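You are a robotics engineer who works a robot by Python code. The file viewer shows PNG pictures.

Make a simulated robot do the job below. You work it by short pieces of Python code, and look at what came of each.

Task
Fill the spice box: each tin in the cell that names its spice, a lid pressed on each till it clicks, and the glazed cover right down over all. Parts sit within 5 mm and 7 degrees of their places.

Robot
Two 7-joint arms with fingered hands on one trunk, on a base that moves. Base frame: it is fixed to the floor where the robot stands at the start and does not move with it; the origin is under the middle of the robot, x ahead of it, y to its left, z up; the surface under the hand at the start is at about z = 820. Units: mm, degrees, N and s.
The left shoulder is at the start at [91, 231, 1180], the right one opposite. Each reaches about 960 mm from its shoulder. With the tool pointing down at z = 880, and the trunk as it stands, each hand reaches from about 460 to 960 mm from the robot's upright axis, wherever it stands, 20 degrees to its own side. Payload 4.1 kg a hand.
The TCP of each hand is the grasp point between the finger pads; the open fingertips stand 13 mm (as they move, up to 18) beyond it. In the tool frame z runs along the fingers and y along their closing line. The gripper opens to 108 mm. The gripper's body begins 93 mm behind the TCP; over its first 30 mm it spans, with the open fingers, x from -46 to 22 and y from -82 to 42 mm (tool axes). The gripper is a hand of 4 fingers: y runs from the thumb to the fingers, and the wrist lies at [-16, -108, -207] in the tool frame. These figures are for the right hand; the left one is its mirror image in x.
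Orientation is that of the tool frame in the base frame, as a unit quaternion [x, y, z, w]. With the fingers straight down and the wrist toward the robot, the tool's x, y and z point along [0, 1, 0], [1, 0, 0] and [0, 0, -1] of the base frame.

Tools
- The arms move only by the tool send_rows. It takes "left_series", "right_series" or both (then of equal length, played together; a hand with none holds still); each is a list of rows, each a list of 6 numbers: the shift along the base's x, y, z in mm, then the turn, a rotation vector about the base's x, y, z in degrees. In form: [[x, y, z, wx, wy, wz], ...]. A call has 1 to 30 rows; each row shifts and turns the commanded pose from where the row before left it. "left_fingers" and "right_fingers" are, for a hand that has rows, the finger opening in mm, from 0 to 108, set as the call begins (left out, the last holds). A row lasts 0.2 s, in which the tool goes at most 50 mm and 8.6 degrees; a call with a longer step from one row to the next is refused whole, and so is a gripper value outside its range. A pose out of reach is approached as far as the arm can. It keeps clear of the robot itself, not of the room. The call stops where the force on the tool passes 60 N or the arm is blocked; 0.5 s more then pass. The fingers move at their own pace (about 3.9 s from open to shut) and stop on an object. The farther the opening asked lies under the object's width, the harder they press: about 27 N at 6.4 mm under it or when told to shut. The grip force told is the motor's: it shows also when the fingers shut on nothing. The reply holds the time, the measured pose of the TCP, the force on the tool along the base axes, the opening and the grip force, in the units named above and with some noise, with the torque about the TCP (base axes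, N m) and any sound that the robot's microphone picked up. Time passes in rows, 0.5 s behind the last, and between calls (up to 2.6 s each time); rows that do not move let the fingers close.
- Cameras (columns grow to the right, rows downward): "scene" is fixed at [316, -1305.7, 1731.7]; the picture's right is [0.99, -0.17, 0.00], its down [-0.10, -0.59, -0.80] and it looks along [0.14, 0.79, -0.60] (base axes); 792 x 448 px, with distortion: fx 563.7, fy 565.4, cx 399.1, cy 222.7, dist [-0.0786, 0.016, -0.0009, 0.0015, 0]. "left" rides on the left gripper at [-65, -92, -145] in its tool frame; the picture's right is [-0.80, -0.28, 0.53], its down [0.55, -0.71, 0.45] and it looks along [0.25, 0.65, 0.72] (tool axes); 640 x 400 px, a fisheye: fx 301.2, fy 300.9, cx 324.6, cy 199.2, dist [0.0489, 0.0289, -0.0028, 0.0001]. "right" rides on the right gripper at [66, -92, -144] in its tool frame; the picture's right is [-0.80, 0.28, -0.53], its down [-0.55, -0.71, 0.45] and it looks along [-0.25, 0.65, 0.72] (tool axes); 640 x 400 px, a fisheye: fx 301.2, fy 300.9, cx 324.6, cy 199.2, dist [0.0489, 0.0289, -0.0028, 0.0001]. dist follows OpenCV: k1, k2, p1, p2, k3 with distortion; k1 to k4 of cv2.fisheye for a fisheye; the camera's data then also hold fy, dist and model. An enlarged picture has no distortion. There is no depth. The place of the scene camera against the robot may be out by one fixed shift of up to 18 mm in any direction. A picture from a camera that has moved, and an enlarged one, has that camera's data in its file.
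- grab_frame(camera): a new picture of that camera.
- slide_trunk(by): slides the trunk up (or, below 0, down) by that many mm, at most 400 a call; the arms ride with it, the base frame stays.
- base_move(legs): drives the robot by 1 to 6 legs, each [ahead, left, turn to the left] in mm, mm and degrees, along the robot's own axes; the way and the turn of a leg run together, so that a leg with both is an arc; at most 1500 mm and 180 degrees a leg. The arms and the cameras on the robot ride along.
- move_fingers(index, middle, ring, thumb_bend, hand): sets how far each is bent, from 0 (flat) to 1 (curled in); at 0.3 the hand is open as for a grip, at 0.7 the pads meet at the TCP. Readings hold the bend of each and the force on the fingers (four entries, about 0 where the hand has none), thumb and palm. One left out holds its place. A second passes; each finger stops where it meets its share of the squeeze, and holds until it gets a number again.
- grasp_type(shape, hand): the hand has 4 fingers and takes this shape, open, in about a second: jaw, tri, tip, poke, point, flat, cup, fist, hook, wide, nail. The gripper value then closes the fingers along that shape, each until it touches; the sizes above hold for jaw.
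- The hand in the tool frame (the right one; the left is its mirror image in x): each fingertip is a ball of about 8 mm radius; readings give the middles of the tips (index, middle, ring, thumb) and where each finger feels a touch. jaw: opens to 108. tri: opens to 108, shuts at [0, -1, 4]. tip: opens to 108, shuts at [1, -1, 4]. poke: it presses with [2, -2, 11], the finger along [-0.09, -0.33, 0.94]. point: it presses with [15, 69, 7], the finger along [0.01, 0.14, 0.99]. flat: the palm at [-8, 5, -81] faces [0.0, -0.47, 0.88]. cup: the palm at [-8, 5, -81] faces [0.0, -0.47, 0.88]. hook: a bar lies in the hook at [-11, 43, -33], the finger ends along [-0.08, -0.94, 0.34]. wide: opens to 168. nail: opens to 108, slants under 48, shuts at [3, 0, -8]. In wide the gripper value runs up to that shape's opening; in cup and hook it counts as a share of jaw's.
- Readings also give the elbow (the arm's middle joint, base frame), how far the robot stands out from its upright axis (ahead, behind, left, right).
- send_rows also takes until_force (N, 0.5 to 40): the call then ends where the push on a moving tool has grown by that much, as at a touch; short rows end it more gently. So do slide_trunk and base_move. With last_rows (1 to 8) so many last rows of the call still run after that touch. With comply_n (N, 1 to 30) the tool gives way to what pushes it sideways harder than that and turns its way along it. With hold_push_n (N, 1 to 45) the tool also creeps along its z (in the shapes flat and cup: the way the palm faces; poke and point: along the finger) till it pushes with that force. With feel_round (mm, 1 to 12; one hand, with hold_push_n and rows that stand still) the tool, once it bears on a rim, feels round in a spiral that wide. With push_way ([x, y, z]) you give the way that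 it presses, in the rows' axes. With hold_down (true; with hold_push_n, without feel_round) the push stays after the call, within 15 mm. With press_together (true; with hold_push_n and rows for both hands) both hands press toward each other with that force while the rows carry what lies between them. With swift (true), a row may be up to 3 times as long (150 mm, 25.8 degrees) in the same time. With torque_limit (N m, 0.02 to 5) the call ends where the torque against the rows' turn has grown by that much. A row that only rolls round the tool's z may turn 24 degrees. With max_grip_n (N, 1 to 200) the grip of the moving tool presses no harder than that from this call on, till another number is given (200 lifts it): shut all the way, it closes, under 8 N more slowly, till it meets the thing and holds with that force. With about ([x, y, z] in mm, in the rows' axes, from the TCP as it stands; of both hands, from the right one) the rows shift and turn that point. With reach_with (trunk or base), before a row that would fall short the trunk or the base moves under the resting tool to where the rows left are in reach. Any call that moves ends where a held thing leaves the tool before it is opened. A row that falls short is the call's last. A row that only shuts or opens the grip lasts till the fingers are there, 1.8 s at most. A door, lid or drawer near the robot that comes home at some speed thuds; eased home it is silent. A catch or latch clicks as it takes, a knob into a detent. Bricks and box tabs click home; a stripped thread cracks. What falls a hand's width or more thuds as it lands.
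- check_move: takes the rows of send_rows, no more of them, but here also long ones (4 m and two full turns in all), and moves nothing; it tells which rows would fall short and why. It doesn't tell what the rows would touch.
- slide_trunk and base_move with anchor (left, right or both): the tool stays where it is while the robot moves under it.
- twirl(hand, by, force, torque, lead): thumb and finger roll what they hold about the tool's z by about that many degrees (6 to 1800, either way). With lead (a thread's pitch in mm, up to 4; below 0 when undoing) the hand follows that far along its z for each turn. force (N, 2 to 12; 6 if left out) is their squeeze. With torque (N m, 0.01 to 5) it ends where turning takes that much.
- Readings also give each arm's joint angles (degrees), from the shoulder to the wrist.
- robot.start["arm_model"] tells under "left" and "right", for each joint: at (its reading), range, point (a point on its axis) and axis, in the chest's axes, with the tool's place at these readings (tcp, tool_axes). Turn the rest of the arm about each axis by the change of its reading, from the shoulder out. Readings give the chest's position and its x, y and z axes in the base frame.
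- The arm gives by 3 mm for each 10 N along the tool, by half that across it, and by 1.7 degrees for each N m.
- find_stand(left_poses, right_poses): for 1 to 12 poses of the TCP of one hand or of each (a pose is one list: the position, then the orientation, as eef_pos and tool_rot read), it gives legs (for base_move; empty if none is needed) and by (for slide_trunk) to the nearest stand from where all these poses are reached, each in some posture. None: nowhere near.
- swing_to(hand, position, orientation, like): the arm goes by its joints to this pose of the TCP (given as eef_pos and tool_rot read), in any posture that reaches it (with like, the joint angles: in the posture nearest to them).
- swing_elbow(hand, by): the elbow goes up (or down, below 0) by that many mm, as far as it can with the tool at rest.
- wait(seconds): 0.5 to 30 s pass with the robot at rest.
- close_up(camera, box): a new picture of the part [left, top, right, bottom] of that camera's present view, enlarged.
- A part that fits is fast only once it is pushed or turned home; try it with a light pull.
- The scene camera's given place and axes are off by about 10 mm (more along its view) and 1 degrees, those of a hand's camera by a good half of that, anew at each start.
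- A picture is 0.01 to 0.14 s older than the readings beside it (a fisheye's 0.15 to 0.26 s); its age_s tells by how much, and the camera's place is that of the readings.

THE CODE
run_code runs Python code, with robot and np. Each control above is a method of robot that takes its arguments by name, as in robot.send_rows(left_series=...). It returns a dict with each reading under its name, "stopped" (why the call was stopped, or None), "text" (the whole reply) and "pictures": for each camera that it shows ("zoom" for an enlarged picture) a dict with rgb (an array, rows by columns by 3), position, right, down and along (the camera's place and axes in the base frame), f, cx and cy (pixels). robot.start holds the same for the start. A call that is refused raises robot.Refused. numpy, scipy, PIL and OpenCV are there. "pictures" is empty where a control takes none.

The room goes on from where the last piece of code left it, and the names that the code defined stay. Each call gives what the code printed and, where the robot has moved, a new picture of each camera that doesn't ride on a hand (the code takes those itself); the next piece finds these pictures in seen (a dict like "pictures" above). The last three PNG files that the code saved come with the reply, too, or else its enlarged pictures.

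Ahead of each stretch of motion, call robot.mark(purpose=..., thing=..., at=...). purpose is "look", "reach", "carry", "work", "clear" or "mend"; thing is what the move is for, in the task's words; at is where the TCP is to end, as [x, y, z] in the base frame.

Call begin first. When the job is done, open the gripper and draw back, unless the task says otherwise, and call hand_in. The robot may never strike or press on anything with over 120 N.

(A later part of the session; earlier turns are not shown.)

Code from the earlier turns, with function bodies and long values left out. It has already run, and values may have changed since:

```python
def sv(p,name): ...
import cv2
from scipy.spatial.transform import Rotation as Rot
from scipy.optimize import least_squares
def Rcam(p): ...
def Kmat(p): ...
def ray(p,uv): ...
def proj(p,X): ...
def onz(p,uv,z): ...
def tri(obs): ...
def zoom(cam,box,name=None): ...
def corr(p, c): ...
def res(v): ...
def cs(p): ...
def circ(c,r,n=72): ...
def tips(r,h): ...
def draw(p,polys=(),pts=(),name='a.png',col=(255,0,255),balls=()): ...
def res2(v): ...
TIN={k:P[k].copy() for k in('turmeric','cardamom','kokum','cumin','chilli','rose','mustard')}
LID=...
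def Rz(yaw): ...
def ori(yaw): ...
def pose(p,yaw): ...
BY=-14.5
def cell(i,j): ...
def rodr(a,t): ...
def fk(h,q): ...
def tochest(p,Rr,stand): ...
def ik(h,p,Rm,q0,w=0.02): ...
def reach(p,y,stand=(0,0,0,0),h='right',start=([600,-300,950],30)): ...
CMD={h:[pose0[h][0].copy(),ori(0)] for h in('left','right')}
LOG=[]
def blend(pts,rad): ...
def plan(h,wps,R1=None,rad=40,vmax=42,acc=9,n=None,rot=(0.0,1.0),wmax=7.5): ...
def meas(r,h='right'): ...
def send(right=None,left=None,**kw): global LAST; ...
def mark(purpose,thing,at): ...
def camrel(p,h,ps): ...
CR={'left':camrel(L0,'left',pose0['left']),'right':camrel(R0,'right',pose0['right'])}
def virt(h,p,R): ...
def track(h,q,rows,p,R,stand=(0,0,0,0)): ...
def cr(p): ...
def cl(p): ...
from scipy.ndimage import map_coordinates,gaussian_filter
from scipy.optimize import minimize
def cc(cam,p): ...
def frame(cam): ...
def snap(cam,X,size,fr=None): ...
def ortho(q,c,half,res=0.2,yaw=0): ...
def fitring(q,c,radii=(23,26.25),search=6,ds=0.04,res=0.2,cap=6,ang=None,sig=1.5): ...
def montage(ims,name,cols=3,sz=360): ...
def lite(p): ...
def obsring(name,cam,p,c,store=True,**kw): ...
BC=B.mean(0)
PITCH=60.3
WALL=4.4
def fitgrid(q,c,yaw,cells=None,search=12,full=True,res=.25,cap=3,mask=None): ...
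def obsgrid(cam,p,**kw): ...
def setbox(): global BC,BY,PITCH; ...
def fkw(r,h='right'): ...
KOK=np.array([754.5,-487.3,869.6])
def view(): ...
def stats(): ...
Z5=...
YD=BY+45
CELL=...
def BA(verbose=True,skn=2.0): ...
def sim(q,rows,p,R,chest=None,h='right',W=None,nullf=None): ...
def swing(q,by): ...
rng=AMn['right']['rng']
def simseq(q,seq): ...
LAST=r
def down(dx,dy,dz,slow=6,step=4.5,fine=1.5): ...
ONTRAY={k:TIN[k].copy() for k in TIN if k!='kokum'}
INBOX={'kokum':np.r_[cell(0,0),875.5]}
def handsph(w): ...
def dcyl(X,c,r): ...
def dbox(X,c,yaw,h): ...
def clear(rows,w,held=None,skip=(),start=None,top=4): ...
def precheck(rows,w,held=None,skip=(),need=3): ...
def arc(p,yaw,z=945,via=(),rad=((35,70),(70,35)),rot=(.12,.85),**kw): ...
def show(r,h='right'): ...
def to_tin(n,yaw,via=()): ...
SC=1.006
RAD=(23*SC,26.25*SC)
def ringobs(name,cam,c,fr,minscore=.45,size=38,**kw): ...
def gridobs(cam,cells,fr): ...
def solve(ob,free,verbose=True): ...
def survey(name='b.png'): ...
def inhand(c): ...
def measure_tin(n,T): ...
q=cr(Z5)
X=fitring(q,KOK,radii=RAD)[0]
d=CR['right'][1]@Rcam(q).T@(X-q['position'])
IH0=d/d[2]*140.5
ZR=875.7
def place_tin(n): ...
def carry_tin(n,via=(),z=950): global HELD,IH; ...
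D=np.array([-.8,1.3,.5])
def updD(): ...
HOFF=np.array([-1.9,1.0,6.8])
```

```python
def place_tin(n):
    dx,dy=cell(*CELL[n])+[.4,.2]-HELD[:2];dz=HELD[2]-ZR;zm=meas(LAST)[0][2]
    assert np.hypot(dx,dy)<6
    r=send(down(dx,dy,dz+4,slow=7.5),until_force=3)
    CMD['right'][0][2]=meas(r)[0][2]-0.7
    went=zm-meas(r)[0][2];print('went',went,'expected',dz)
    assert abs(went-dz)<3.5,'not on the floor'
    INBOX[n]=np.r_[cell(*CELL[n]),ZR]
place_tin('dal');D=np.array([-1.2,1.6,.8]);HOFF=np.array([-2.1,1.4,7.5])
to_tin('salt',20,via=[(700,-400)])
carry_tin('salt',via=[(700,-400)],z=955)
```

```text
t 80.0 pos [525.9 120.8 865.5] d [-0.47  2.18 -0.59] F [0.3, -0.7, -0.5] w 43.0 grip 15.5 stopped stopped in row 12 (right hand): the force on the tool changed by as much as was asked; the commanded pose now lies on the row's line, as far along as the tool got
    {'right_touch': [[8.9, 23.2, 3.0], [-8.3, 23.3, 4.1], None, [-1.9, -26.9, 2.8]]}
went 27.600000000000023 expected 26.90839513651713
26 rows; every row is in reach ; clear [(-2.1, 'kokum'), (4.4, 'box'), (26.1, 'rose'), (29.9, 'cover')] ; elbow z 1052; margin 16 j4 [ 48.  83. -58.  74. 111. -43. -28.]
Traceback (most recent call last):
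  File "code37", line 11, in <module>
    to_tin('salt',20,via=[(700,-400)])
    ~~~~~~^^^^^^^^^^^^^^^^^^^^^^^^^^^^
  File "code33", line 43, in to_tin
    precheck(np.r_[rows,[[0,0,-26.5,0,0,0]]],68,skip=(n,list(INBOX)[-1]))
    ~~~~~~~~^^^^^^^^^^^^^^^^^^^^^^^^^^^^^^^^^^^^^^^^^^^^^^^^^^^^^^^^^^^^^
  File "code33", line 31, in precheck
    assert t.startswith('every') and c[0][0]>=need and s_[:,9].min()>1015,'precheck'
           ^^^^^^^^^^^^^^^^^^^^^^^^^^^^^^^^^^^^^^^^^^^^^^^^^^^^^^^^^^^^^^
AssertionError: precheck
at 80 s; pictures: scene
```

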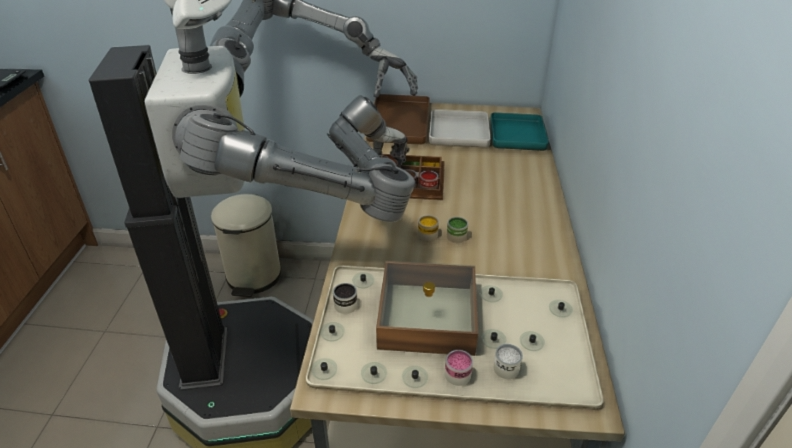

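```python
YD=BY+40
def precheck(rows,w,held=None,skip=(),need=3):
    c=clear(rows,w,held,skip,start=(CMD['right'][0]+D,CMD['right'][1]));s_=sim(LAST['right_joint angles'],rows,*CMD['right']);mg=np.minimum(s_[:,:7]-rng[:,0],rng[:,1]-s_[:,:7]).min(0)
    rw=np.array(rows)
    while len(rw)>30: rw=np.r_[rw[:-2],[rw[-2]+rw[-1]]]
    t=robot.check_move(right_series=rw.tolist())['text'].split('\n')[0]
    print(len(rows),'rows;',t,'; clear',c,'; elbow z %d; margin %d j%d'%(s_[:,9].min(),mg.min(),mg.argmin()+1),np.round(s_[-1,:7]))
    assert t.startswith('every') and all(d>=(need if k not in INBOX else -1) for d,k in c) and s_[:,9].min()>1015,'precheck'
def to_tin(n,yaw,via=(),z=935,rot=(.12,.85),go=True):
    zg=TIN[n][2]-5.4
    tg=np.r_[TIN[n][:2]-ori(yaw).apply([0,0,0])[:2],zg+26.5]-D
    rows=arc(tg,yaw,via=via,z=z,rot=rot)
    precheck(np.r_[rows,[[0,0,-26.5,0,0,0]]],64,skip=(n,list(INBOX)[-1]))
    if not go: return
    mark('clear',list(INBOX)[-1]+' tin',CMD['right'][0])
    send(np.zeros((1,6)),right_fingers=60)
    mark('reach',n+' tin',np.r_[tg[:2],zg])
    r=send(rows,right_fingers=66);assert not r['stopped'];view()
    p=snap('right',TIN[n],40);X,s_,sco,im=fitring(cr(p),TIN[n],radii=RAD);print('hover',n,X-TIN[n],s_,sco);montage([im],'a.png')
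    assert sco>.3 and np.linalg.norm(X-TIN[n])<4,'tin moved?'
    dx,dy=(X-TIN[n])[:2]*.5
    r=send(plan('right',[CMD['right'][0]+[dx,dy,-26.5]],acc=5));view()
    X,s_,sco,im2=fitring(cr(snap('right',TIN[n],40)),TIN[n],radii=RAD);print('down',X-TIN[n],s_,sco)
    montage([im,im2],'a.png')
    assert sco>.3 and np.linalg.norm(X-TIN[n])<4 and not r['stopped'],'tin moved?'
    r=send(np.zeros((1,6)),right_fingers=0,max_grip_n=15);ONTRAY.pop(n)
    assert 40<r['right_gripper_width']<50
to_tin('salt',20,via=[(700,-400)])
carry_tin('salt',via=[(700,-400)],z=955)
```

```text
26 rows; every row is in reach ; clear [(0.0, 'kokum'), (5.2, 'box'), (24.8, 'rose'), (30.7, 'cover')] ; elbow z 1052; margin 16 j4 [ 48.  83. -58.  74. 111. -43. -28.]
t 81.7 pos [526.  120.8 865.3] d [-0.37  2.18  0.5 ] F [-0.1, -0.7, -0.2] w 60.1 grip 0.0 stopped None
    {'right_mean force': [0.12, 0.32, 0.08]}
t 87.2 pos [ 643.4 -626.8  891.8] d [-1.37 -0.52  0.9 ] F [0.8, 0.1, -0.6] w 65.3 grip 0.1 stopped None
hover salt [0.93 1.38 0.  ] 0.9997554199618269 0.596464948468601
t 89.1 pos [ 644.5 -623.1  866.1] d [-0.74  2.49  1.7 ] F [1.2, -0.4, -0.1] w 65.3 grip 0.2 stopped None
down [1.22 2.39 0.  ] 1.0087749593673783 0.494570867389336
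t 90.8 pos [ 644.4 -623.2  866.1] d [-0.84  2.39  1.7 ] F [0.0, 0.4, 0.6] w 45.0 grip 14.8 stopped None
    {'right_mean force': [-0.01, 0.02, -0.05], 'right_touch': [[8.8, 24.1, 3.8], [-7.8, 24.4, 3.2], None, [-2.9, -25.8, 3.3]]}
grid [0.83 0.58 0.3  0.   0.   0.   0.   0.  ] score 1.732296283913579
solve cost 3.1 views [-0.44 -0.33 -0.09 -0.04  0.09  0.01] [ 0.  0.  0.  0. -0.  0.] big [] {}
   kokum [507.74  61.49 875.91] in cell [-0.16 -0.55]
   cumin [565.78  46.17 875.75] in cell [-0.68 -0.75]
   chilli [624.27  31.06 875.56] in cell [-0.82 -0.63]
   dal [522.59 120.07 875.98] in cell [-0.55 -0.67]
in hand [0.64 1.05 0.  ]
26 rows; every row is in reach ; clear [(7.9, 'cumin'), (7.9, 'dal'), (9.5, 'box'), (21.7, 'kokum')] ; elbow z 1081; margin 22 j4 [ 73.  27. -76. 112.  40. -79.  77.]
t 97.3 pos [583.2 106.6 897.6] d [-0.79  2.68  0.6 ] F [0.2, -0.4, -1.0] w 43.8 grip 14.7 stopped None
    {'right_touch': [[8.1, 23.5, 3.5], [-7.6, 23.3, 4.4], None, [-3.3, -25.9, 2.8]]}
grid [-0.95 -0.53 -0.13  0.04  0.    0.    0.    0.  ] score 1.3619530158287383
grid [-2.82  1.4   2.18 -0.11  0.    0.    0.    0.  ] score 0.8931256915732211
solve cost 45.9 views [ 0.63 -1.65  0.69 -0.04 -0.04 -0.07] [ 0.62  0.04  1.42 -0.02  0.04  0.05] big [('g21', 'left', 1.0), ('g02', 'left', 2.7), ('g12', 'left', 1.1)] {'held': array([0.37, 0.4 , 0.5 ])}
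held [582.94 105.62 903.69] to go [-1.06 -0.3 ] off [-1.04  1.7   6.69]
in hand [0.6  0.71 0.  ]
at 97 s; pictures: scene, b.png, a.png, c.png
```

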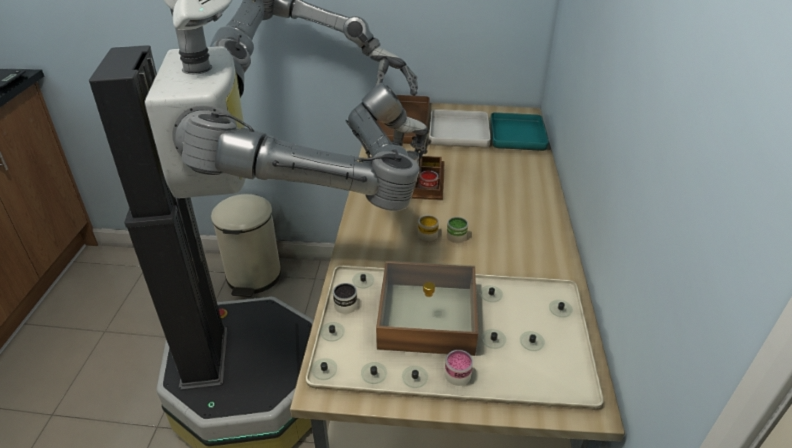

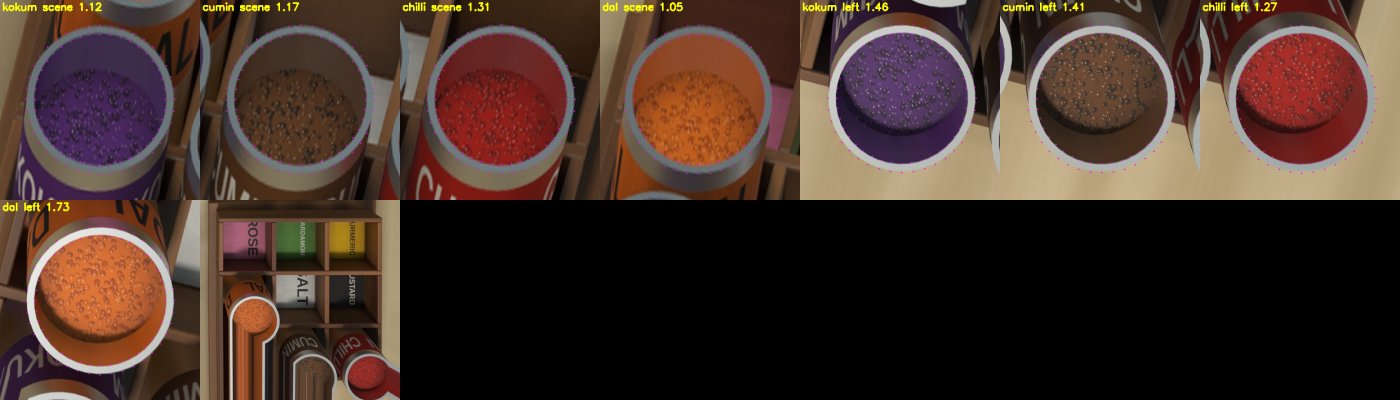

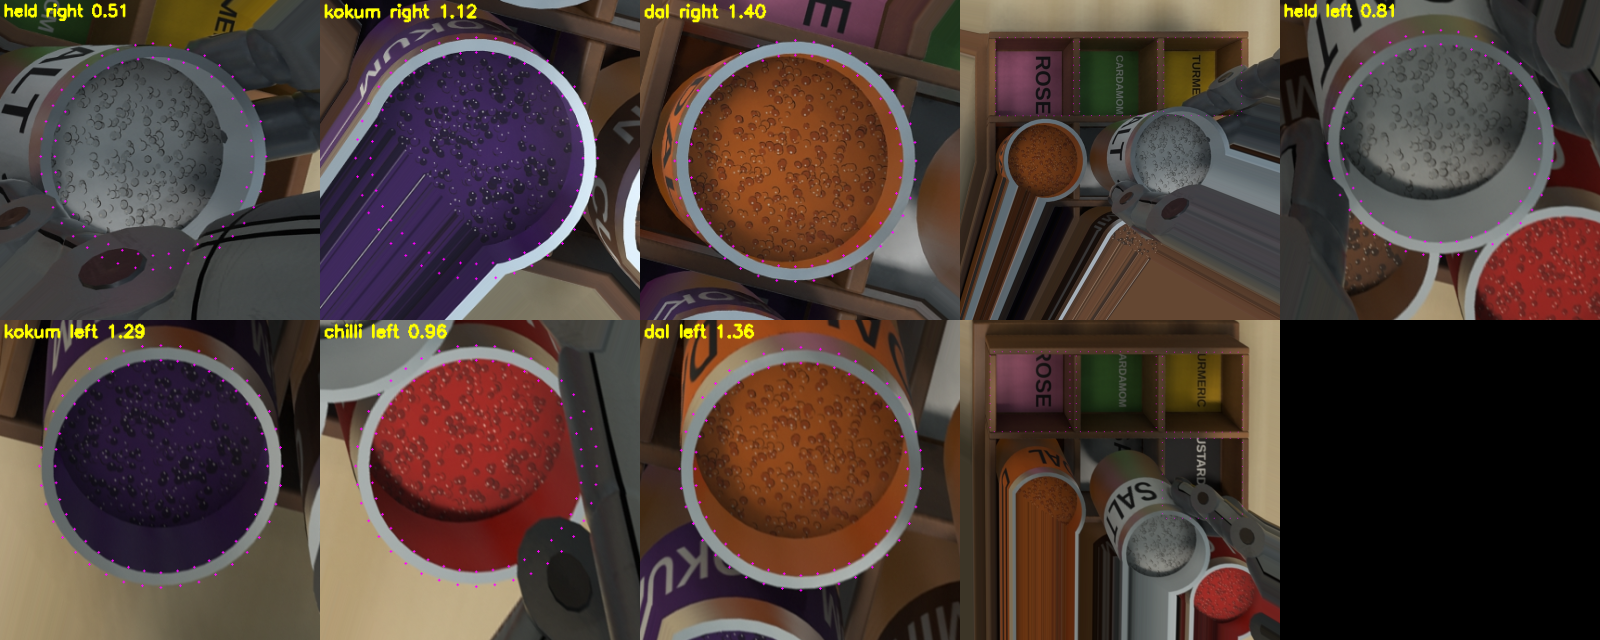

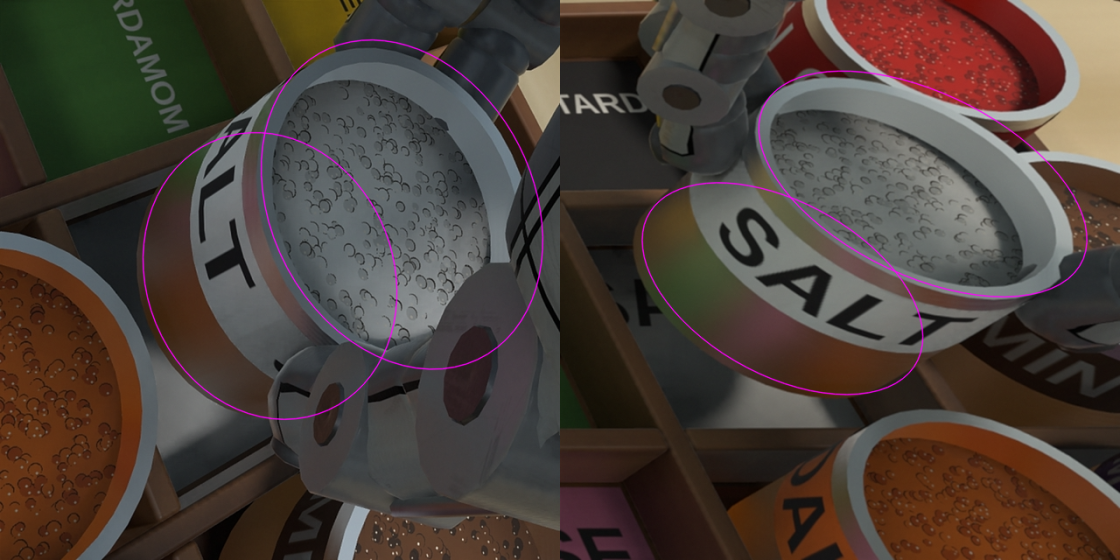

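```python
def fitgrid(q,c,yaw,cells=None,search=4,full=False,res=.25,cap=3):
    half=115;im=ortho(q,c,half,res,yaw);m=(im.shape[0]-1)/2;f=np.sqrt(im.astype(float))*16
    gx=np.linalg.norm(gaussian_filter(f,(3,1.3,0),order=(0,1,0)),axis=2);gy=np.linalg.norm(gaussian_filter(f,(1.3,3,0),order=(1,0,0)),axis=2)
    hw=(PITCH-WALL)/2;t=np.linspace(-hw+3,hw-3,10);Vx=[];Vy=[]
    for i,j in cells:
        for s_ in(-1,1):
            Vx+=[((i-1)*PITCH+s_*hw,(j-1)*PITCH+a) for a in t];Vy+=[((i-1)*PITCH+a,(j-1)*PITCH+s_*hw) for a in t]
    Vx=np.array(Vx);Vy=np.array(Vy);mid=Vx.mean(0)
    def T(v,X): return X+(X-mid)/90@np.array([[v[2],v[3]],[-v[3],v[2]]])+v[:2]
    def sc_(v):
        a=T(v,Vx);b=T(v,Vy)
        return np.log1p(np.r_[map_coordinates(gx,[m-a[:,1]/res,m+a[:,0]/res],order=1),map_coordinates(gy,[m-b[:,1]/res,m+b[:,0]/res],order=1)]/cap).mean()
    g=np.arange(-search,search+.01,.5)
    v=max((np.array([a,b,s_,0]) for a in g for b in g for s_ in(-1.2,-.6,0,.6,1.2)),key=sc_)
    o=minimize(lambda w:-sc_(w),v,method='Nelder-Mead',options=dict(xatol=.01,fatol=1e-6,initial_simplex=v+np.r_[[np.zeros(4)],np.eye(4)*.4]));v=o.x
    for a in np.r_[T(v,Vx),T(v,Vy)]: cv2.circle(im,(int(round(m+a[0]/res)),int(round(m-a[1]/res))),2,(255,0,255),-1)
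    print('grid',v,'score %.2f'%-o.fun)
    return (lambda i,j:np.array(c)+Rz(yaw).apply([*T(v,np.array([[(i-1)*PITCH,(j-1)*PITCH]]))[0],0])),im
HELD=measure_tin('salt',HELD)
place_tin('salt')
for yaw,via,rot in[(80,[],(.1,.6)),(85,[(540,-200)],(.1,.6)),(95,[(540,-200)],(.1,.7)),(95,[],(.1,.6))]:
    try: to_tin('mustard',yaw,via=via,z=925,rot=rot,go=False)
    except AssertionError as e: print(e)
```

```text
grid [-0.98 -0.62 -0.13  0.04] score 1.34
grid [-0.31  1.97 -0.16 -0.03] score 1.40
solve cost 14.4 views [-0.25 -0.31  0.8  -0.15  0.08  0.04] [ 0.27  0.09  1.28  0.01 -0.   -0.01] big [] {'held': array([0.37, 0.4 , 0.49])}
held [582.71 105.88 903.63] to go [-0.82 -0.56] off [-1.28  1.96  6.63]
t 100.2 pos [582.1 105.9 869.7] d [-1.46  2.34  4.63] F [0.5, 0.2, 0.8] w 44.1 grip 14.7 stopped stopped in row 12 (right hand): the force on the tool changed by as much as was asked; the commanded pose now lies on the row's line, as far along as the tool got
    {'right_touch': [[8.2, 24.3, 3.8], [-7.8, 23.9, 4.5], None, [-3.2, -24.9, 3.2]]}
went 27.899999999999977 expected 27.927045870396
21 rows; every row is in reach ; clear [(5.1, 'kokum'), (6.1, 'cumin'), (6.7, 'dal'), (9.3, 'box')] ; elbow z 1069; margin 0 j4 [ 57. 112. -83. 135. 130. -38. -73.]
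22 rows; every row is in reach ; clear [(5.1, 'kokum'), (6.1, 'cumin'), (6.6, 'dal'), (9.3, 'box')] ; elbow z 1069; margin 8 j4 [ 51. 111. -76. 134. 131. -41. -77.]
22 rows; every row is in reach ; clear [(5.1, 'kokum'), (6.1, 'cumin'), (6.6, 'dal'), (9.3, 'box')] ; elbow z 1069; margin 11 j4 [ 50. 109. -74. 132. 132. -48. -84.]
24 rows; every row is in reach ; clear [(5.1, 'kokum'), (6.1, 'cumin'), (6.6, 'dal'), (9.3, 'box')] ; elbow z 1069; margin 5 j4 [ 55. 109. -78. 132. 132. -48. -84.]
at 100 s; pictures: scene, a.png, c.png
```

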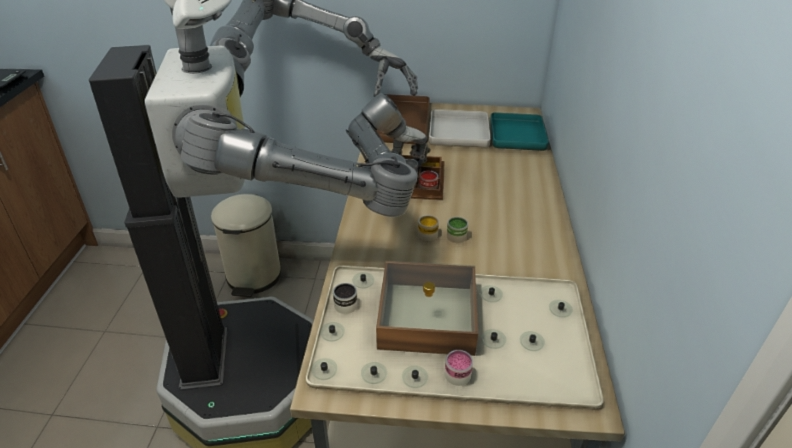

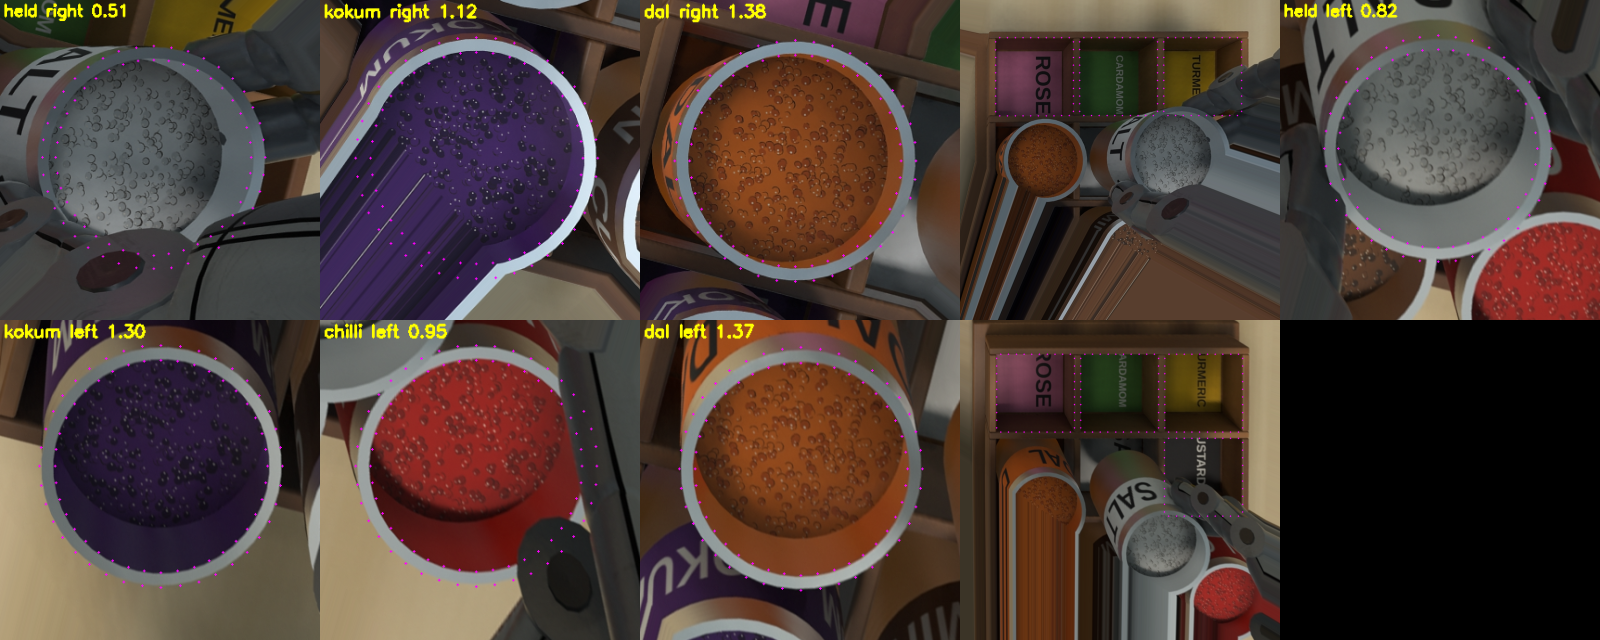

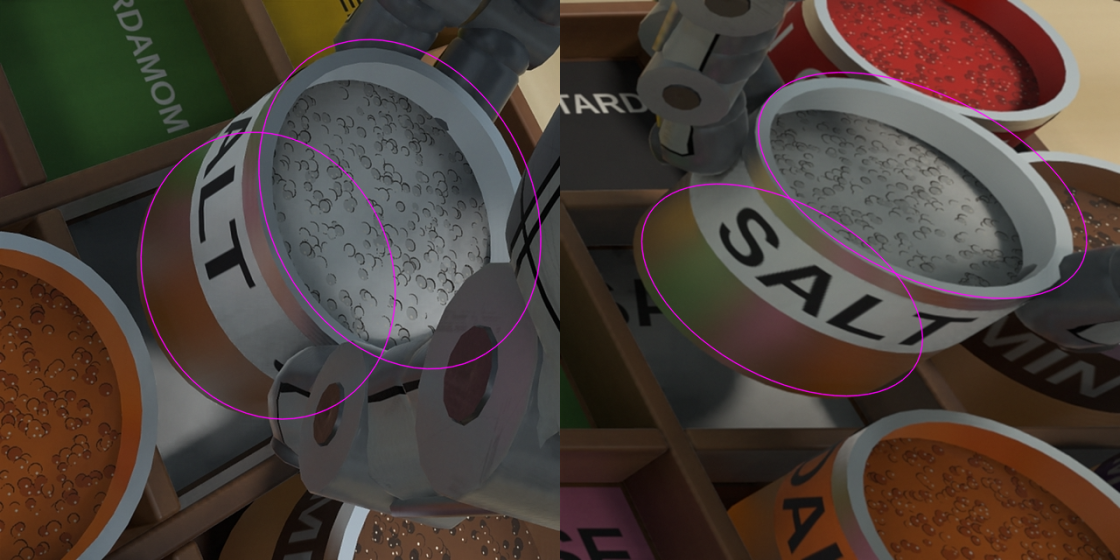

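```python
def carry_tin(n,via=(),z=950,rot=(.15,.8),rad=((42,70),(70,28))):
    global HELD,IH
    survey()
    print('in hand',inhand(TIN[n])-IH0);off=HOFF
    tg=np.r_[cell(*CELL[n])-off[:2],897]
    rows=arc(tg,YD,z=z,via=via,rad=rad,rot=rot)
    precheck(rows,50,held=(39,26.5))
    mark('carry',n+' tin',np.r_[tg[:2],869])
    r=send(rows);assert not r['stopped']
    HELD=measure_tin(n,CMD['right'][0]+off);print('in hand',inhand(HELD)-IH0,r['right_joint angles'],r['chest position'])
HOFF=np.array([-2.0,1.6,7.3])
to_tin('mustard',90,via=[(540,-200)],z=925,rot=(.1,.7));print(LAST['right_joint angles'],LAST['chest position'])
NEAR={k:snap('right',LID[k],40) for k in('k9','k8')};CV1=frame('right')
carry_tin('mustard',via=[(540,-200)],z=950,rot=(.35,.85))
```

```text
21 rows; every row is in reach ; clear [(5.1, 'kokum'), (6.2, 'cumin'), (6.7, 'dal'), (9.4, 'box')] ; elbow z 1069; margin 9 j4 [ 51. 110. -75. 133. 132. -45. -81.]
t 101.8 pos [581.8 106.  869.7] d [-1.76  2.44  0.7 ] F [0.5, -0.4, 0.2] w 60.3 grip 0.0 stopped None
    {'right_mean force': [0.16, 0.19, 0.26]}
t 106.8 pos [ 343.7 -394.   892.4] d [-0.31  2.48  1.52] F [-0.1, -0.2, -0.6] w 65.8 grip 0.1 stopped None
hover mustard [ 0.62 -1.29  0.  ] 1.0035676789238868 1.1529942831721522
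t 108.3 pos [ 343.3 -394.1  863.6] d [-1.02  3.03 -0.78] F [-0.5, -1.7, -0.4] w 65.8 grip 0.0 stopped None
down [-0.07 -1.45  0.  ] 1.0129964112751704 0.8955760215089794
t 110.0 pos [ 343.2 -394.2  863.5] d [-1.12  2.93 -0.88] F [0.8, 0.2, -0.9] w 44.6 grip 14.8 stopped None
    {'right_mean force': [0.18, -0.16, 0.04], 'right_touch': [[6.5, 24.8, 4.4], [-7.6, 26.0, 2.6], None, [-2.1, -24.7, 3.0]]}
[47.0, 110.3, -70.8, 134.3, 131.2, -43.9, -79.0] [2.7, -0.1, 1154.6]
grid [-0.75  2.29 -0.16  0.14] score 1.68
solve cost 5.9 views [-0.04 -0.53  0.87 -0.15  0.03 -0.  ] [-0. -0.  0.  0. -0. -0.] big [] {}
   kokum [507.78  61.36 875.97] in cell [-0.09 -0.66]
   cumin [565.78  46.05 875.81] in cell [-0.65 -0.86]
   chilli [624.29  30.96 875.6 ] in cell [-0.78 -0.73]
   dal [522.6  119.98 876.01] in cell [-0.51 -0.75]
   salt [580.99 104.7  875.9 ] in cell [-0.71 -0.82]
in hand [0.29 2.2  0.  ]
22 rows; every row is in reach ; clear [(7.6, 'chilli'), (8.0, 'salt'), (9.5, 'box'), (18.4, 'cover')] ; elbow z 1098; margin 10 j4 [ 75.  29. -77. 103.  43. -71.  71.]
t 115.6 pos [640.   93.1 896.8] d [-2.48  4.64 -0.2 ] F [-0.6, -0.4, -0.6] w 43.0 grip 14.7 stopped None
    {'right_touch': [[6.3, 25.2, 4.3], [-7.1, 25.4, 3.6], None, [-2.2, -24.9, 2.8]]}
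grid [-0.22 -0.95 -0.06  0.2 ] score 1.56
grid [0.03 1.04 0.12 0.23] score 1.48
solve cost 8.1 views [-0.15 -0.35  0.2  -0.07  0.02 -0.01] [ 0.27  0.69  1.03 -0.    0.04 -0.02] big [] {'held': array([0.39, 0.39, 0.49])}
held [639.6   92.   904.55] to go [ 0.89 -1.94] off [-2.89  3.54  7.55]
in hand [0.44 1.58 0.  ] [76.6, 28.9, -78.1, 104.5, 44.0, -70.7, 72.4] [5.0, 2.5, 1154.2]
at 116 s; pictures: scene, b.png, a.png, c.png
```

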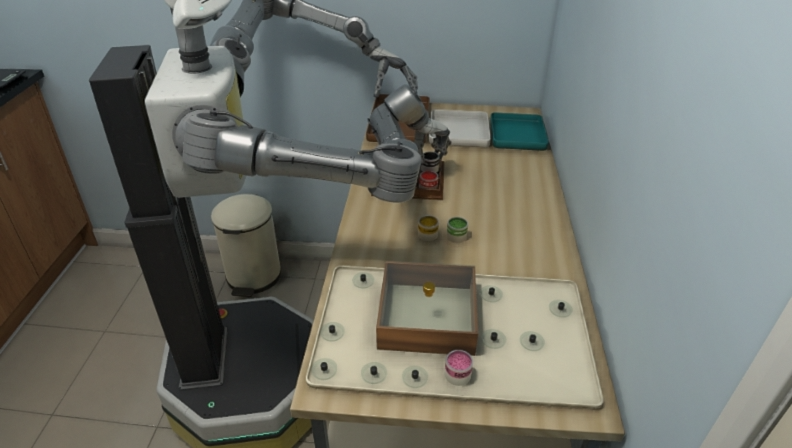

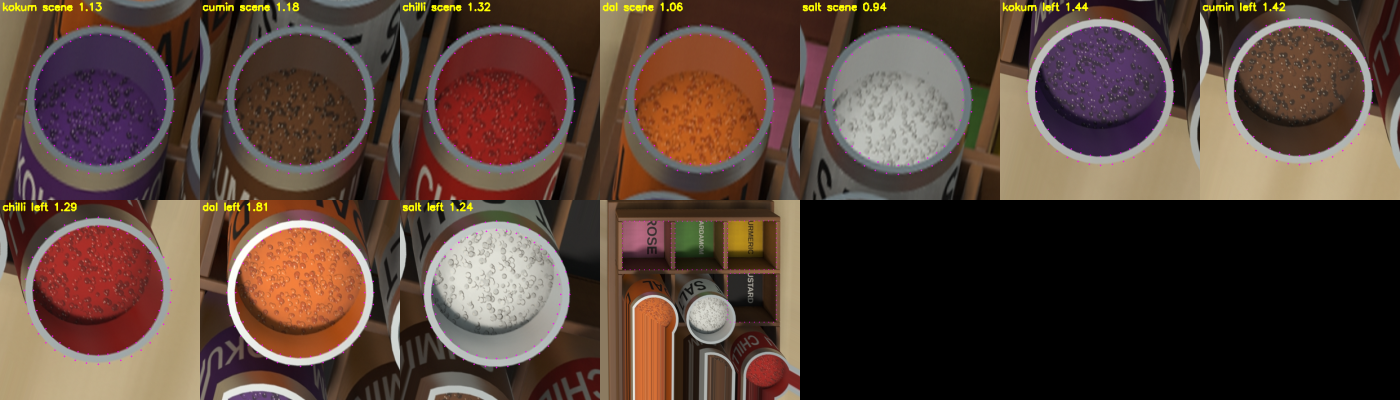

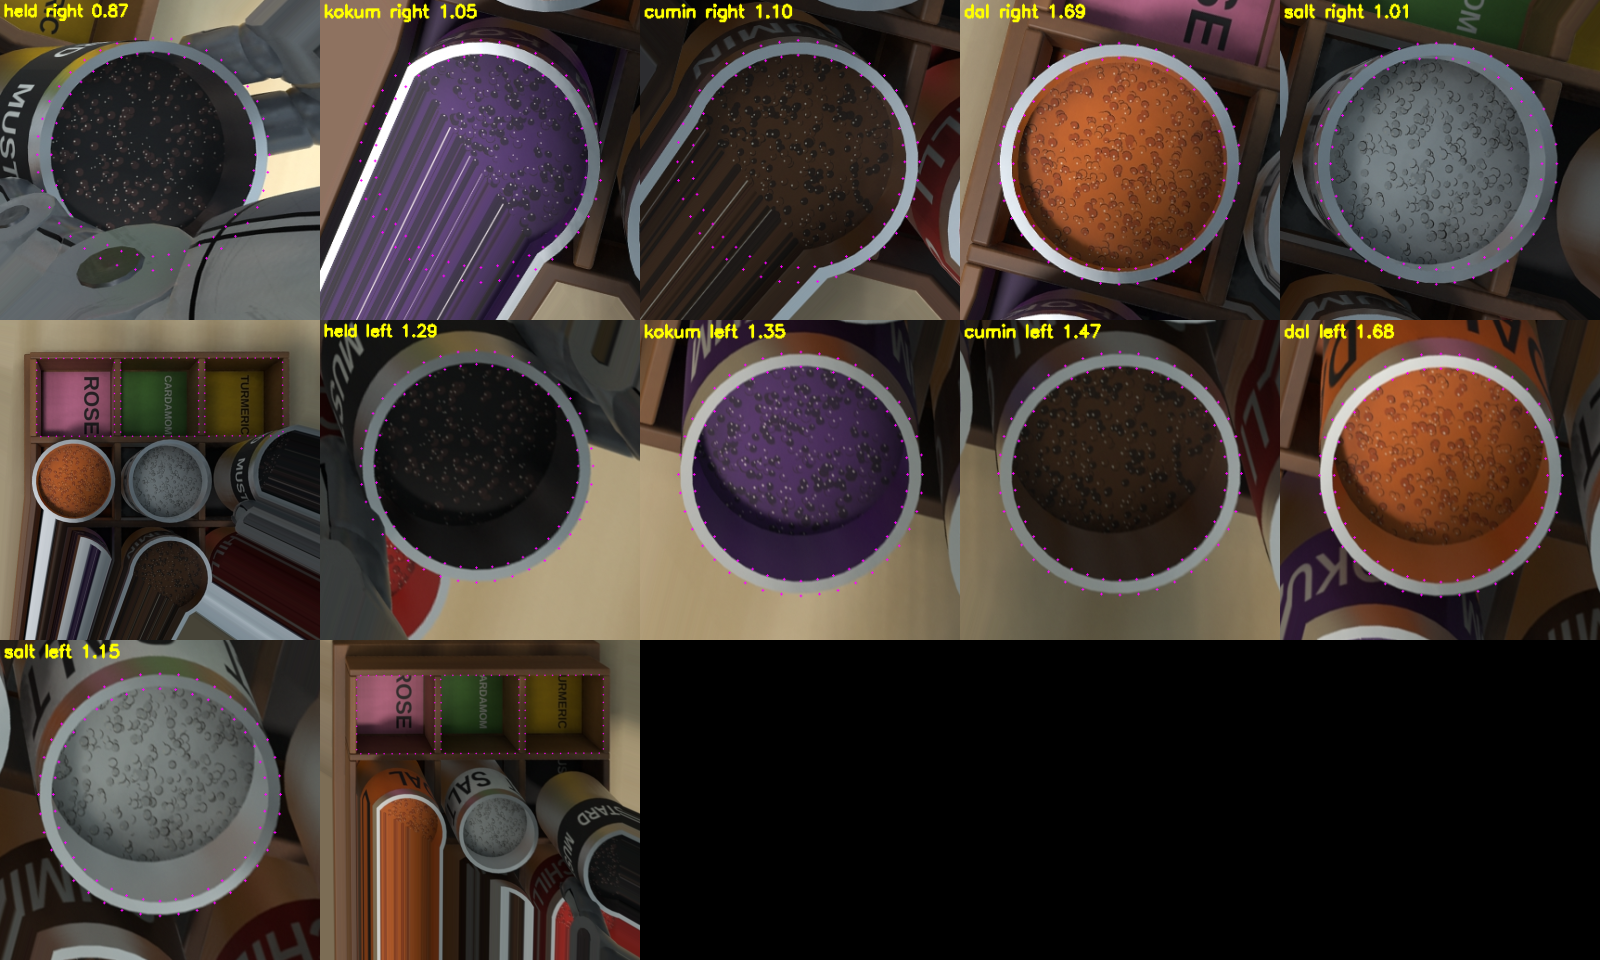

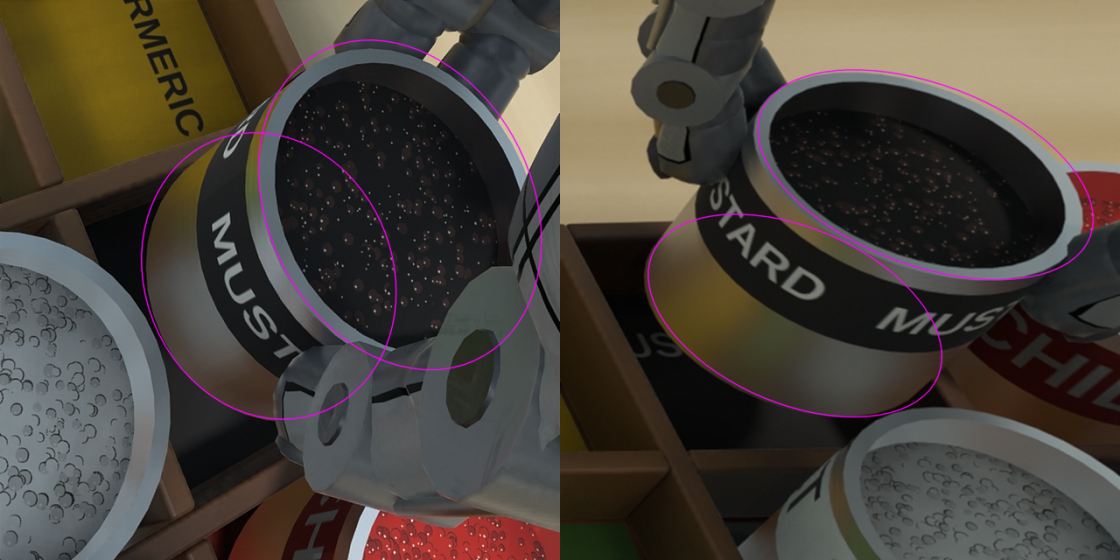

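```python
place_tin('mustard');D=np.array([-1.2,2.3,.8]);HOFF=np.array([-2.2,2.2,7.3])
to_tin('rose',0,via=[(620,-420)],z=935)
carry_tin('rose',via=[(615,-420)],z=962,rad=((40,70),(70,35)))
```

```text
t 118.4 pos [643.   90.4 868.4] d [-0.77  3.67  4.25] F [0.3, -0.7, 0.4] w 43.1 grip 15.5 stopped stopped in row 11 (right hand): the force on the tool changed by as much as was asked; the commanded pose now lies on the row's line, as far along as the tool got
    {'right_touch': [[6.7, 25.4, 4.2], [-6.9, 24.8, 3.2], None, [-2.0, -26.0, 3.1]]}
went 28.399999999999977 expected 28.851148373979754
25 rows; every row is in reach ; clear [(4.1, 'chilli'), (5.8, 'cumin'), (7.5, 'salt'), (8.1, 'box')] ; elbow z 1088; margin 19 j4 [ 46. 102. -78. 104.  78. -20.  27.]
t 119.9 pos [643.   90.3 868.2] d [-0.77  3.57  0.5 ] F [-0.1, -0.9, -0.2] w 60.3 grip 0.1 stopped None
    {'right_mean force': [0.19, 0.09, -0.03]}
t 125.2 pos [ 541.7 -622.9  890.4] d [-2.71  2.37 -0.49] F [0.1, -0.1, -0.4] w 65.1 grip 0.1 stopped None
hover rose [-0.41  1.3   0.  ] 1.009477158432268 0.8064600543250388
t 127.2 pos [ 543.8 -622.9  865.8] d [-0.41  1.72  1.41] F [-0.4, -0.2, 0.0] w 65.1 grip 0.0 stopped None
down [0.98 0.02 0.  ] 1.0177958718771671 0.6821163075950165
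t 128.9 pos [ 543.7 -622.8  865.8] d [-0.51  1.82  1.41] F [-0.2, -0.5, 0.0] w 43.2 grip 14.9 stopped None
    {'right_mean force': [0.05, 0.14, 0.28], 'right_touch': [[7.4, 23.7, 4.3], [-7.0, 23.9, 3.5], None, [-2.7, -26.1, 3.4]]}
grid [-0.85  2.17 -0.21  0.26] score 1.65
solve cost 6.1 views [-0.15 -0.28  1.   -0.17  0.01  0.03] [-0. -0. -0. -0. -0. -0.] big [] {}
   kokum [507.71  61.17 876.09] in cell [-0.11 -0.87]
   cumin [565.73  45.88 875.92] in cell [-0.66 -1.04]
   chilli [624.25  30.79 875.7 ] in cell [-0.78 -0.9 ]
   dal [522.58 119.87 876.07] in cell [-0.5  -0.87]
   salt [581.   104.58 875.96] in cell [-0.67 -0.93]
   mustard [641.02  89.04 875.74] in cell [ 0.78 -0.85]
in hand [1.41 0.45 0.  ]
27 rows; every row is in reach ; clear [(7.9, 'dal'), (9.5, 'box'), (17.4, 'cover'), (32.8, 'salt')] ; elbow z 1089; margin 10 j4 [ 78.  17. -80. 109.  40. -82.  85.]
t 135.6 pos [540.  179.1 898.1] d [-0.75  2.13  1.1 ] F [-0.2, -0.1, -0.3] w 43.2 grip 14.7 stopped None
    {'right_touch': [[7.7, 23.7, 3.7], [-6.9, 24.5, 4.6], None, [-2.0, -26.7, 4.2]]}
grid [-2.33  1.02 -1.84  0.45] score 1.15
grid [ 0.68 -0.17  0.16  0.  ] score 1.40
solve cost 12.2 views [-0.36  0.72  0.79 -0.01  0.07  0.02] [ 1.19 -1.1   0.32 -0.06 -0.08 -0.03] big [] {'held': array([0.37, 0.42, 0.59])}
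held [537.91 178.04 903.76] to go [0.64 1.13] off [-2.84  1.07  6.76]
in hand [ 1.58 -0.32  0.  ] [79.7, 17.8, -81.3, 110.5, 40.5, -81.4, 87.1] [4.8, 3.0, 1153.7]
at 136 s; pictures: scene, b.png, a.png, c.png
```

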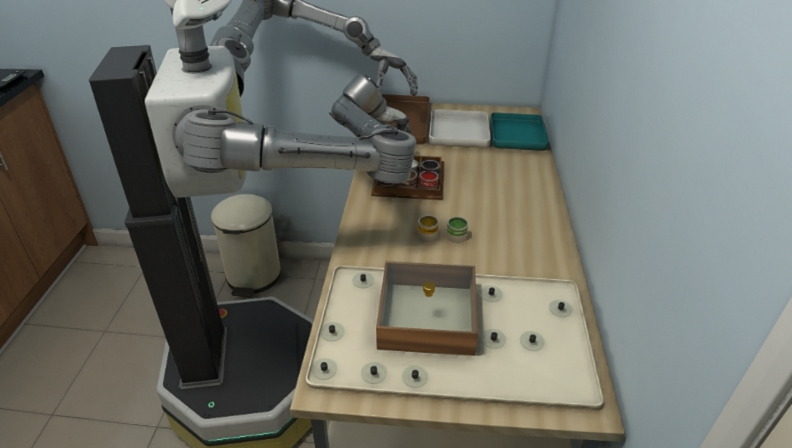

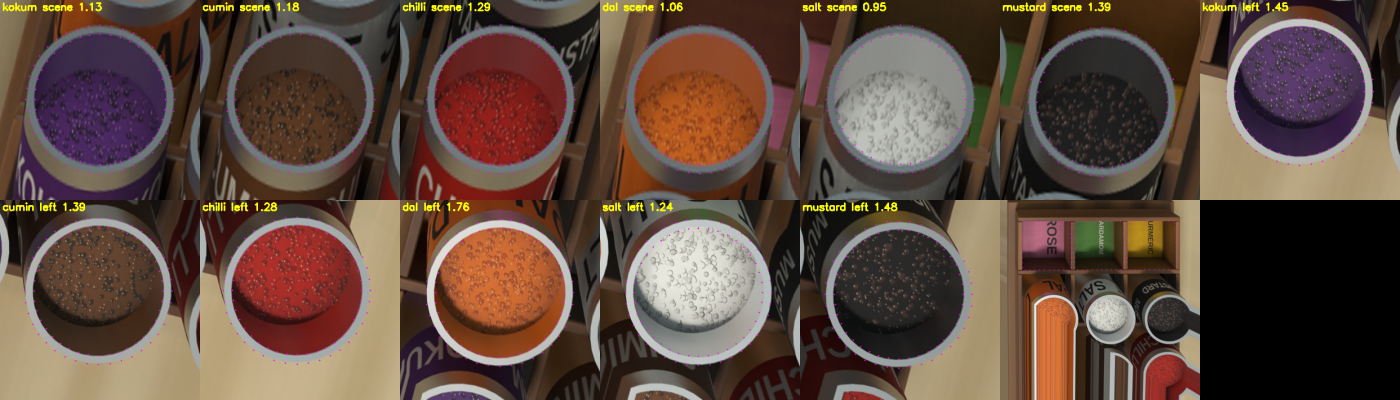

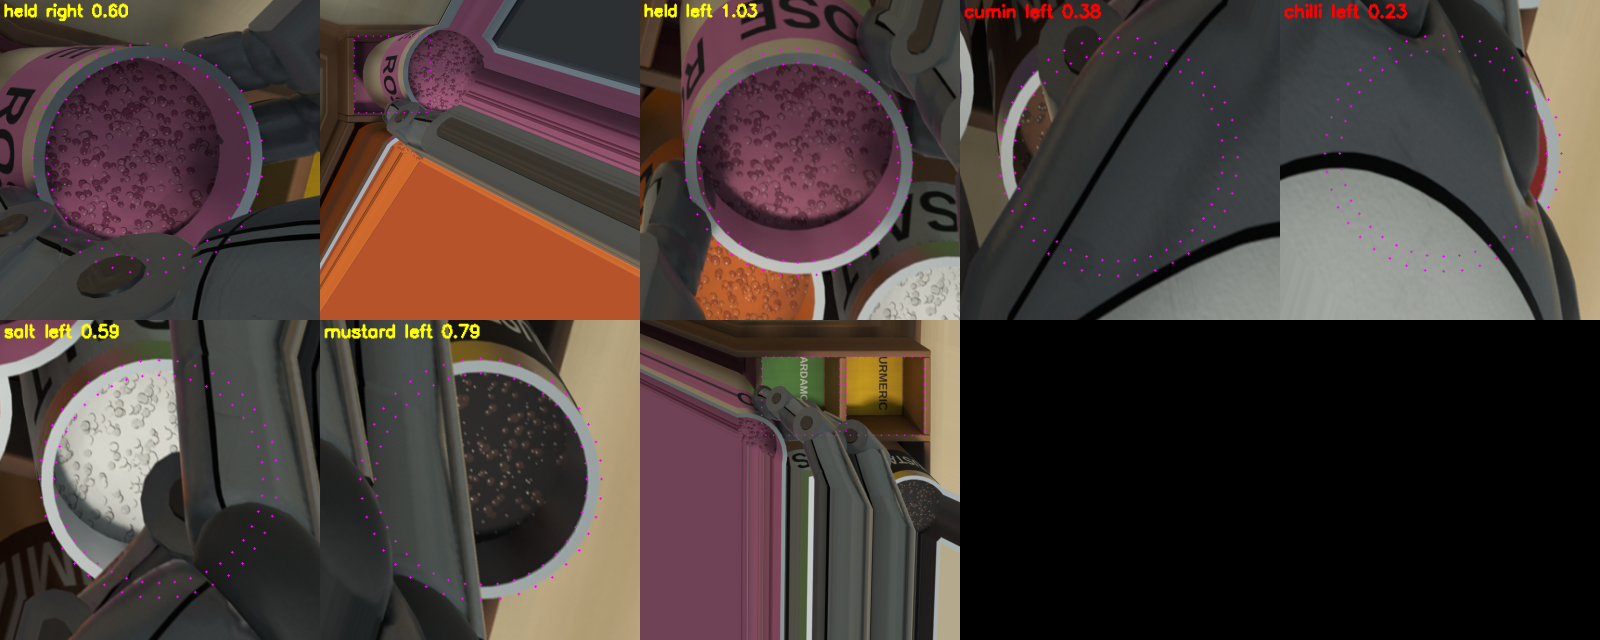

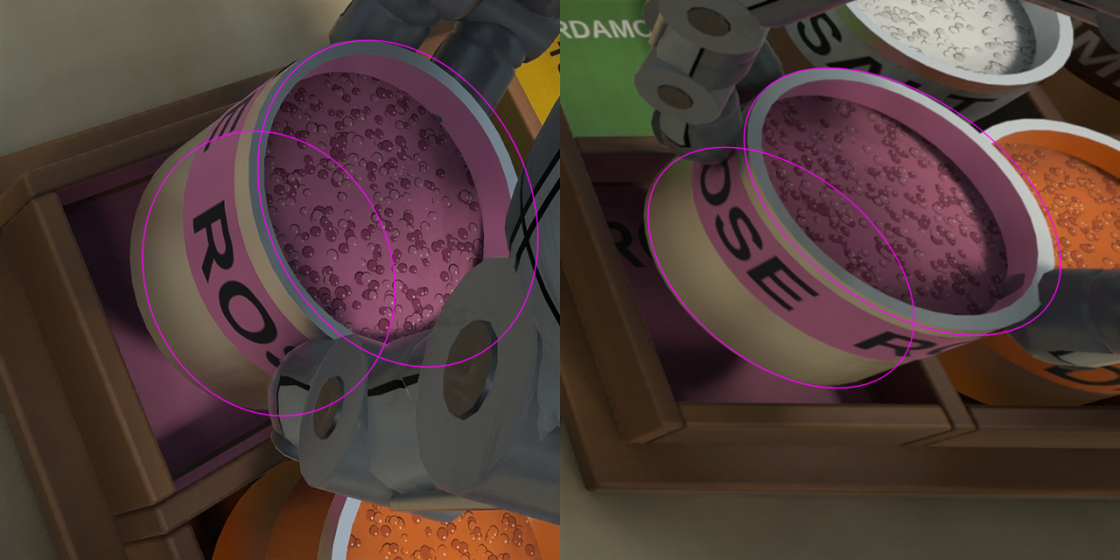

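```python
def survey(name='b.png',only=None):
    ob=[];ims=[];empty=[c for n,c in CELL.items() if n not in INBOX];use={n:c for n,c in INBOX.items() if only is None or n in only}
    for cam in('scene','left'):
        fr=frame(cam)
        for n,c in use.items(): o_,im=ringobs(n,cam,c,fr,search=5,ds=.02,minscore=.6);ob+=o_;ims.append(im)
    o_,im=gridobs('left',[(0,2),(1,2),(2,2)],fr);ob+=o_;ims.append(im)
    seen_s={o[0] for o in ob if o[1]=='scene'}
    X=solve(ob,{n:(np.r_[c[:2],ZR],np.array([2,2,.12])) for n,c in use.items() if n in seen_s or n==list(INBOX)[-1]})
    for n in use:
        if n in X: print('  ',n,X[n],'in cell',Rz(-BY).apply(X[n]-[*cell(*CELL[n]),0])[:2]);INBOX[n]=X[n]
    montage(ims,name,7,200)
place_tin('rose')
to_tin('cardamom',YD,z=920)
carry_tin('cardamom',z=945,rad=((42,60),(50,24)))
```

```text
t 138.5 pos [540.3 180.8 869.7] d [-1.49  2.5   4.76] F [0.1, 0.1, 1.3] w 43.1 grip 14.4 stopped stopped in row 12 (right hand): the force on the tool changed by as much as was asked; the commanded pose now lies on the row's line, as far along as the tool got
    {'right_touch': [[8.0, 24.0, 4.1], [-6.5, 23.7, 4.3], None, [-2.3, -27.2, 4.0]]}
went 28.399999999999977 expected 28.062497672887503
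16 rows; every row is in reach ; clear [(6.7, 'dal'), (9.4, 'box'), (16.1, 'turmeric'), (31.6, 'salt')] ; elbow z 1086; margin 21 j4 [ 63.  64. -77. 115.  47. -50.  54.]
t 140.1 pos [540.4 180.9 869.3] d [-1.39  2.6   0.3 ] F [0.2, 0.0, 0.5] w 60.8 grip 0.0 stopped None
    {'right_mean force': [0.04, -0.13, 0.32]}
t 144.1 pos [ 653.6 -189.3  888.9] d [-0.17  1.98  1.69] F [0.6, 0.1, -0.2] w 66.2 grip 0.1 stopped None
hover cardamom [0.   0.79 0.  ] 1.0091931547607216 1.0088634509782521
t 145.4 pos [ 652.2 -189.2  861.3] d [-1.57  1.69  0.59] F [0.2, 0.5, -0.4] w 66.2 grip 0.0 stopped None
down [0.11 0.05 0.  ] 1.0058056159197593 0.8463019080489095
t 147.1 pos [ 652.1 -189.1  861.6] d [-1.67  1.79  0.89] F [-0.5, -0.8, 0.5] w 45.0 grip 15.5 stopped None
    {'right_mean force': [-0.24, 0.16, -0.11], 'right_touch': [[8.1, 23.9, 2.8], [-8.0, 25.7, 3.7], None, [-2.8, -25.5, 4.2]]}
grid [ 0.48 -0.06  0.19  0.16] score 1.53
solve cost 7.8 views [-0.41  1.01  0.56 -0.06  0.02  0.01] [-0.  0. -0.  0. -0. -0.] big [] {}
   kokum [507.79  61.41 875.73] in cell [-0.09 -0.61]
   cumin [565.68  46.02 875.89] in cell [-0.74 -0.93]
   chilli [624.15  30.86 875.67] in cell [-0.88 -0.85]
   dal [522.64 119.92 875.74] in cell [-0.47 -0.8 ]
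   salt [580.93 104.61 875.93] in cell [-0.74 -0.93]
   mustard [640.94  89.02 875.73] in cell [ 0.71 -0.9 ]
   rose [538.07 180.89 875.75] in cell [-0.89  1.54]
in hand [0.24 1.13 0.  ]
16 rows; every row is in reach ; clear [(8.0, 'salt'), (8.3, 'rose'), (9.5, 'box'), (17.5, 'turmeric')] ; elbow z 1109; margin 24 j4 [ 80.  20. -81. 102.  43. -74.  80.]
t 150.8 pos [598.6 165.9 897.6] d [-0.74  4.18  0.6 ] F [0.0, 0.1, -1.7] w 44.4 grip 15.1 stopped None
    {'right_touch': [[7.8, 24.0, 3.1], [-8.2, 25.3, 4.6], None, [-2.8, -25.6, 3.7]]}
grid [-0.63  0.46  0.43 -0.9 ] score 1.02
grid [ 1.39 -0.12  0.42  0.27] score 1.21
solve cost 7.0 views [-0.67  0.46  0.06 -0.01  0.06 -0.01] [ 0.31 -0.75  0.53 -0.03  0.01  0.01] big [] {'held': array([0.4 , 0.41, 0.57])}
held [597.69 164.43 904.63] to go [-0.55 -0.52] off [-1.65  2.72  7.63]
in hand [0.14 0.78 0.  ] [81.1, 20.0, -81.2, 102.8, 43.7, -74.4, 80.4] [5.8, 3.5, 1152.1]
at 151 s; pictures: scene, b.png, a.png, c.png
```

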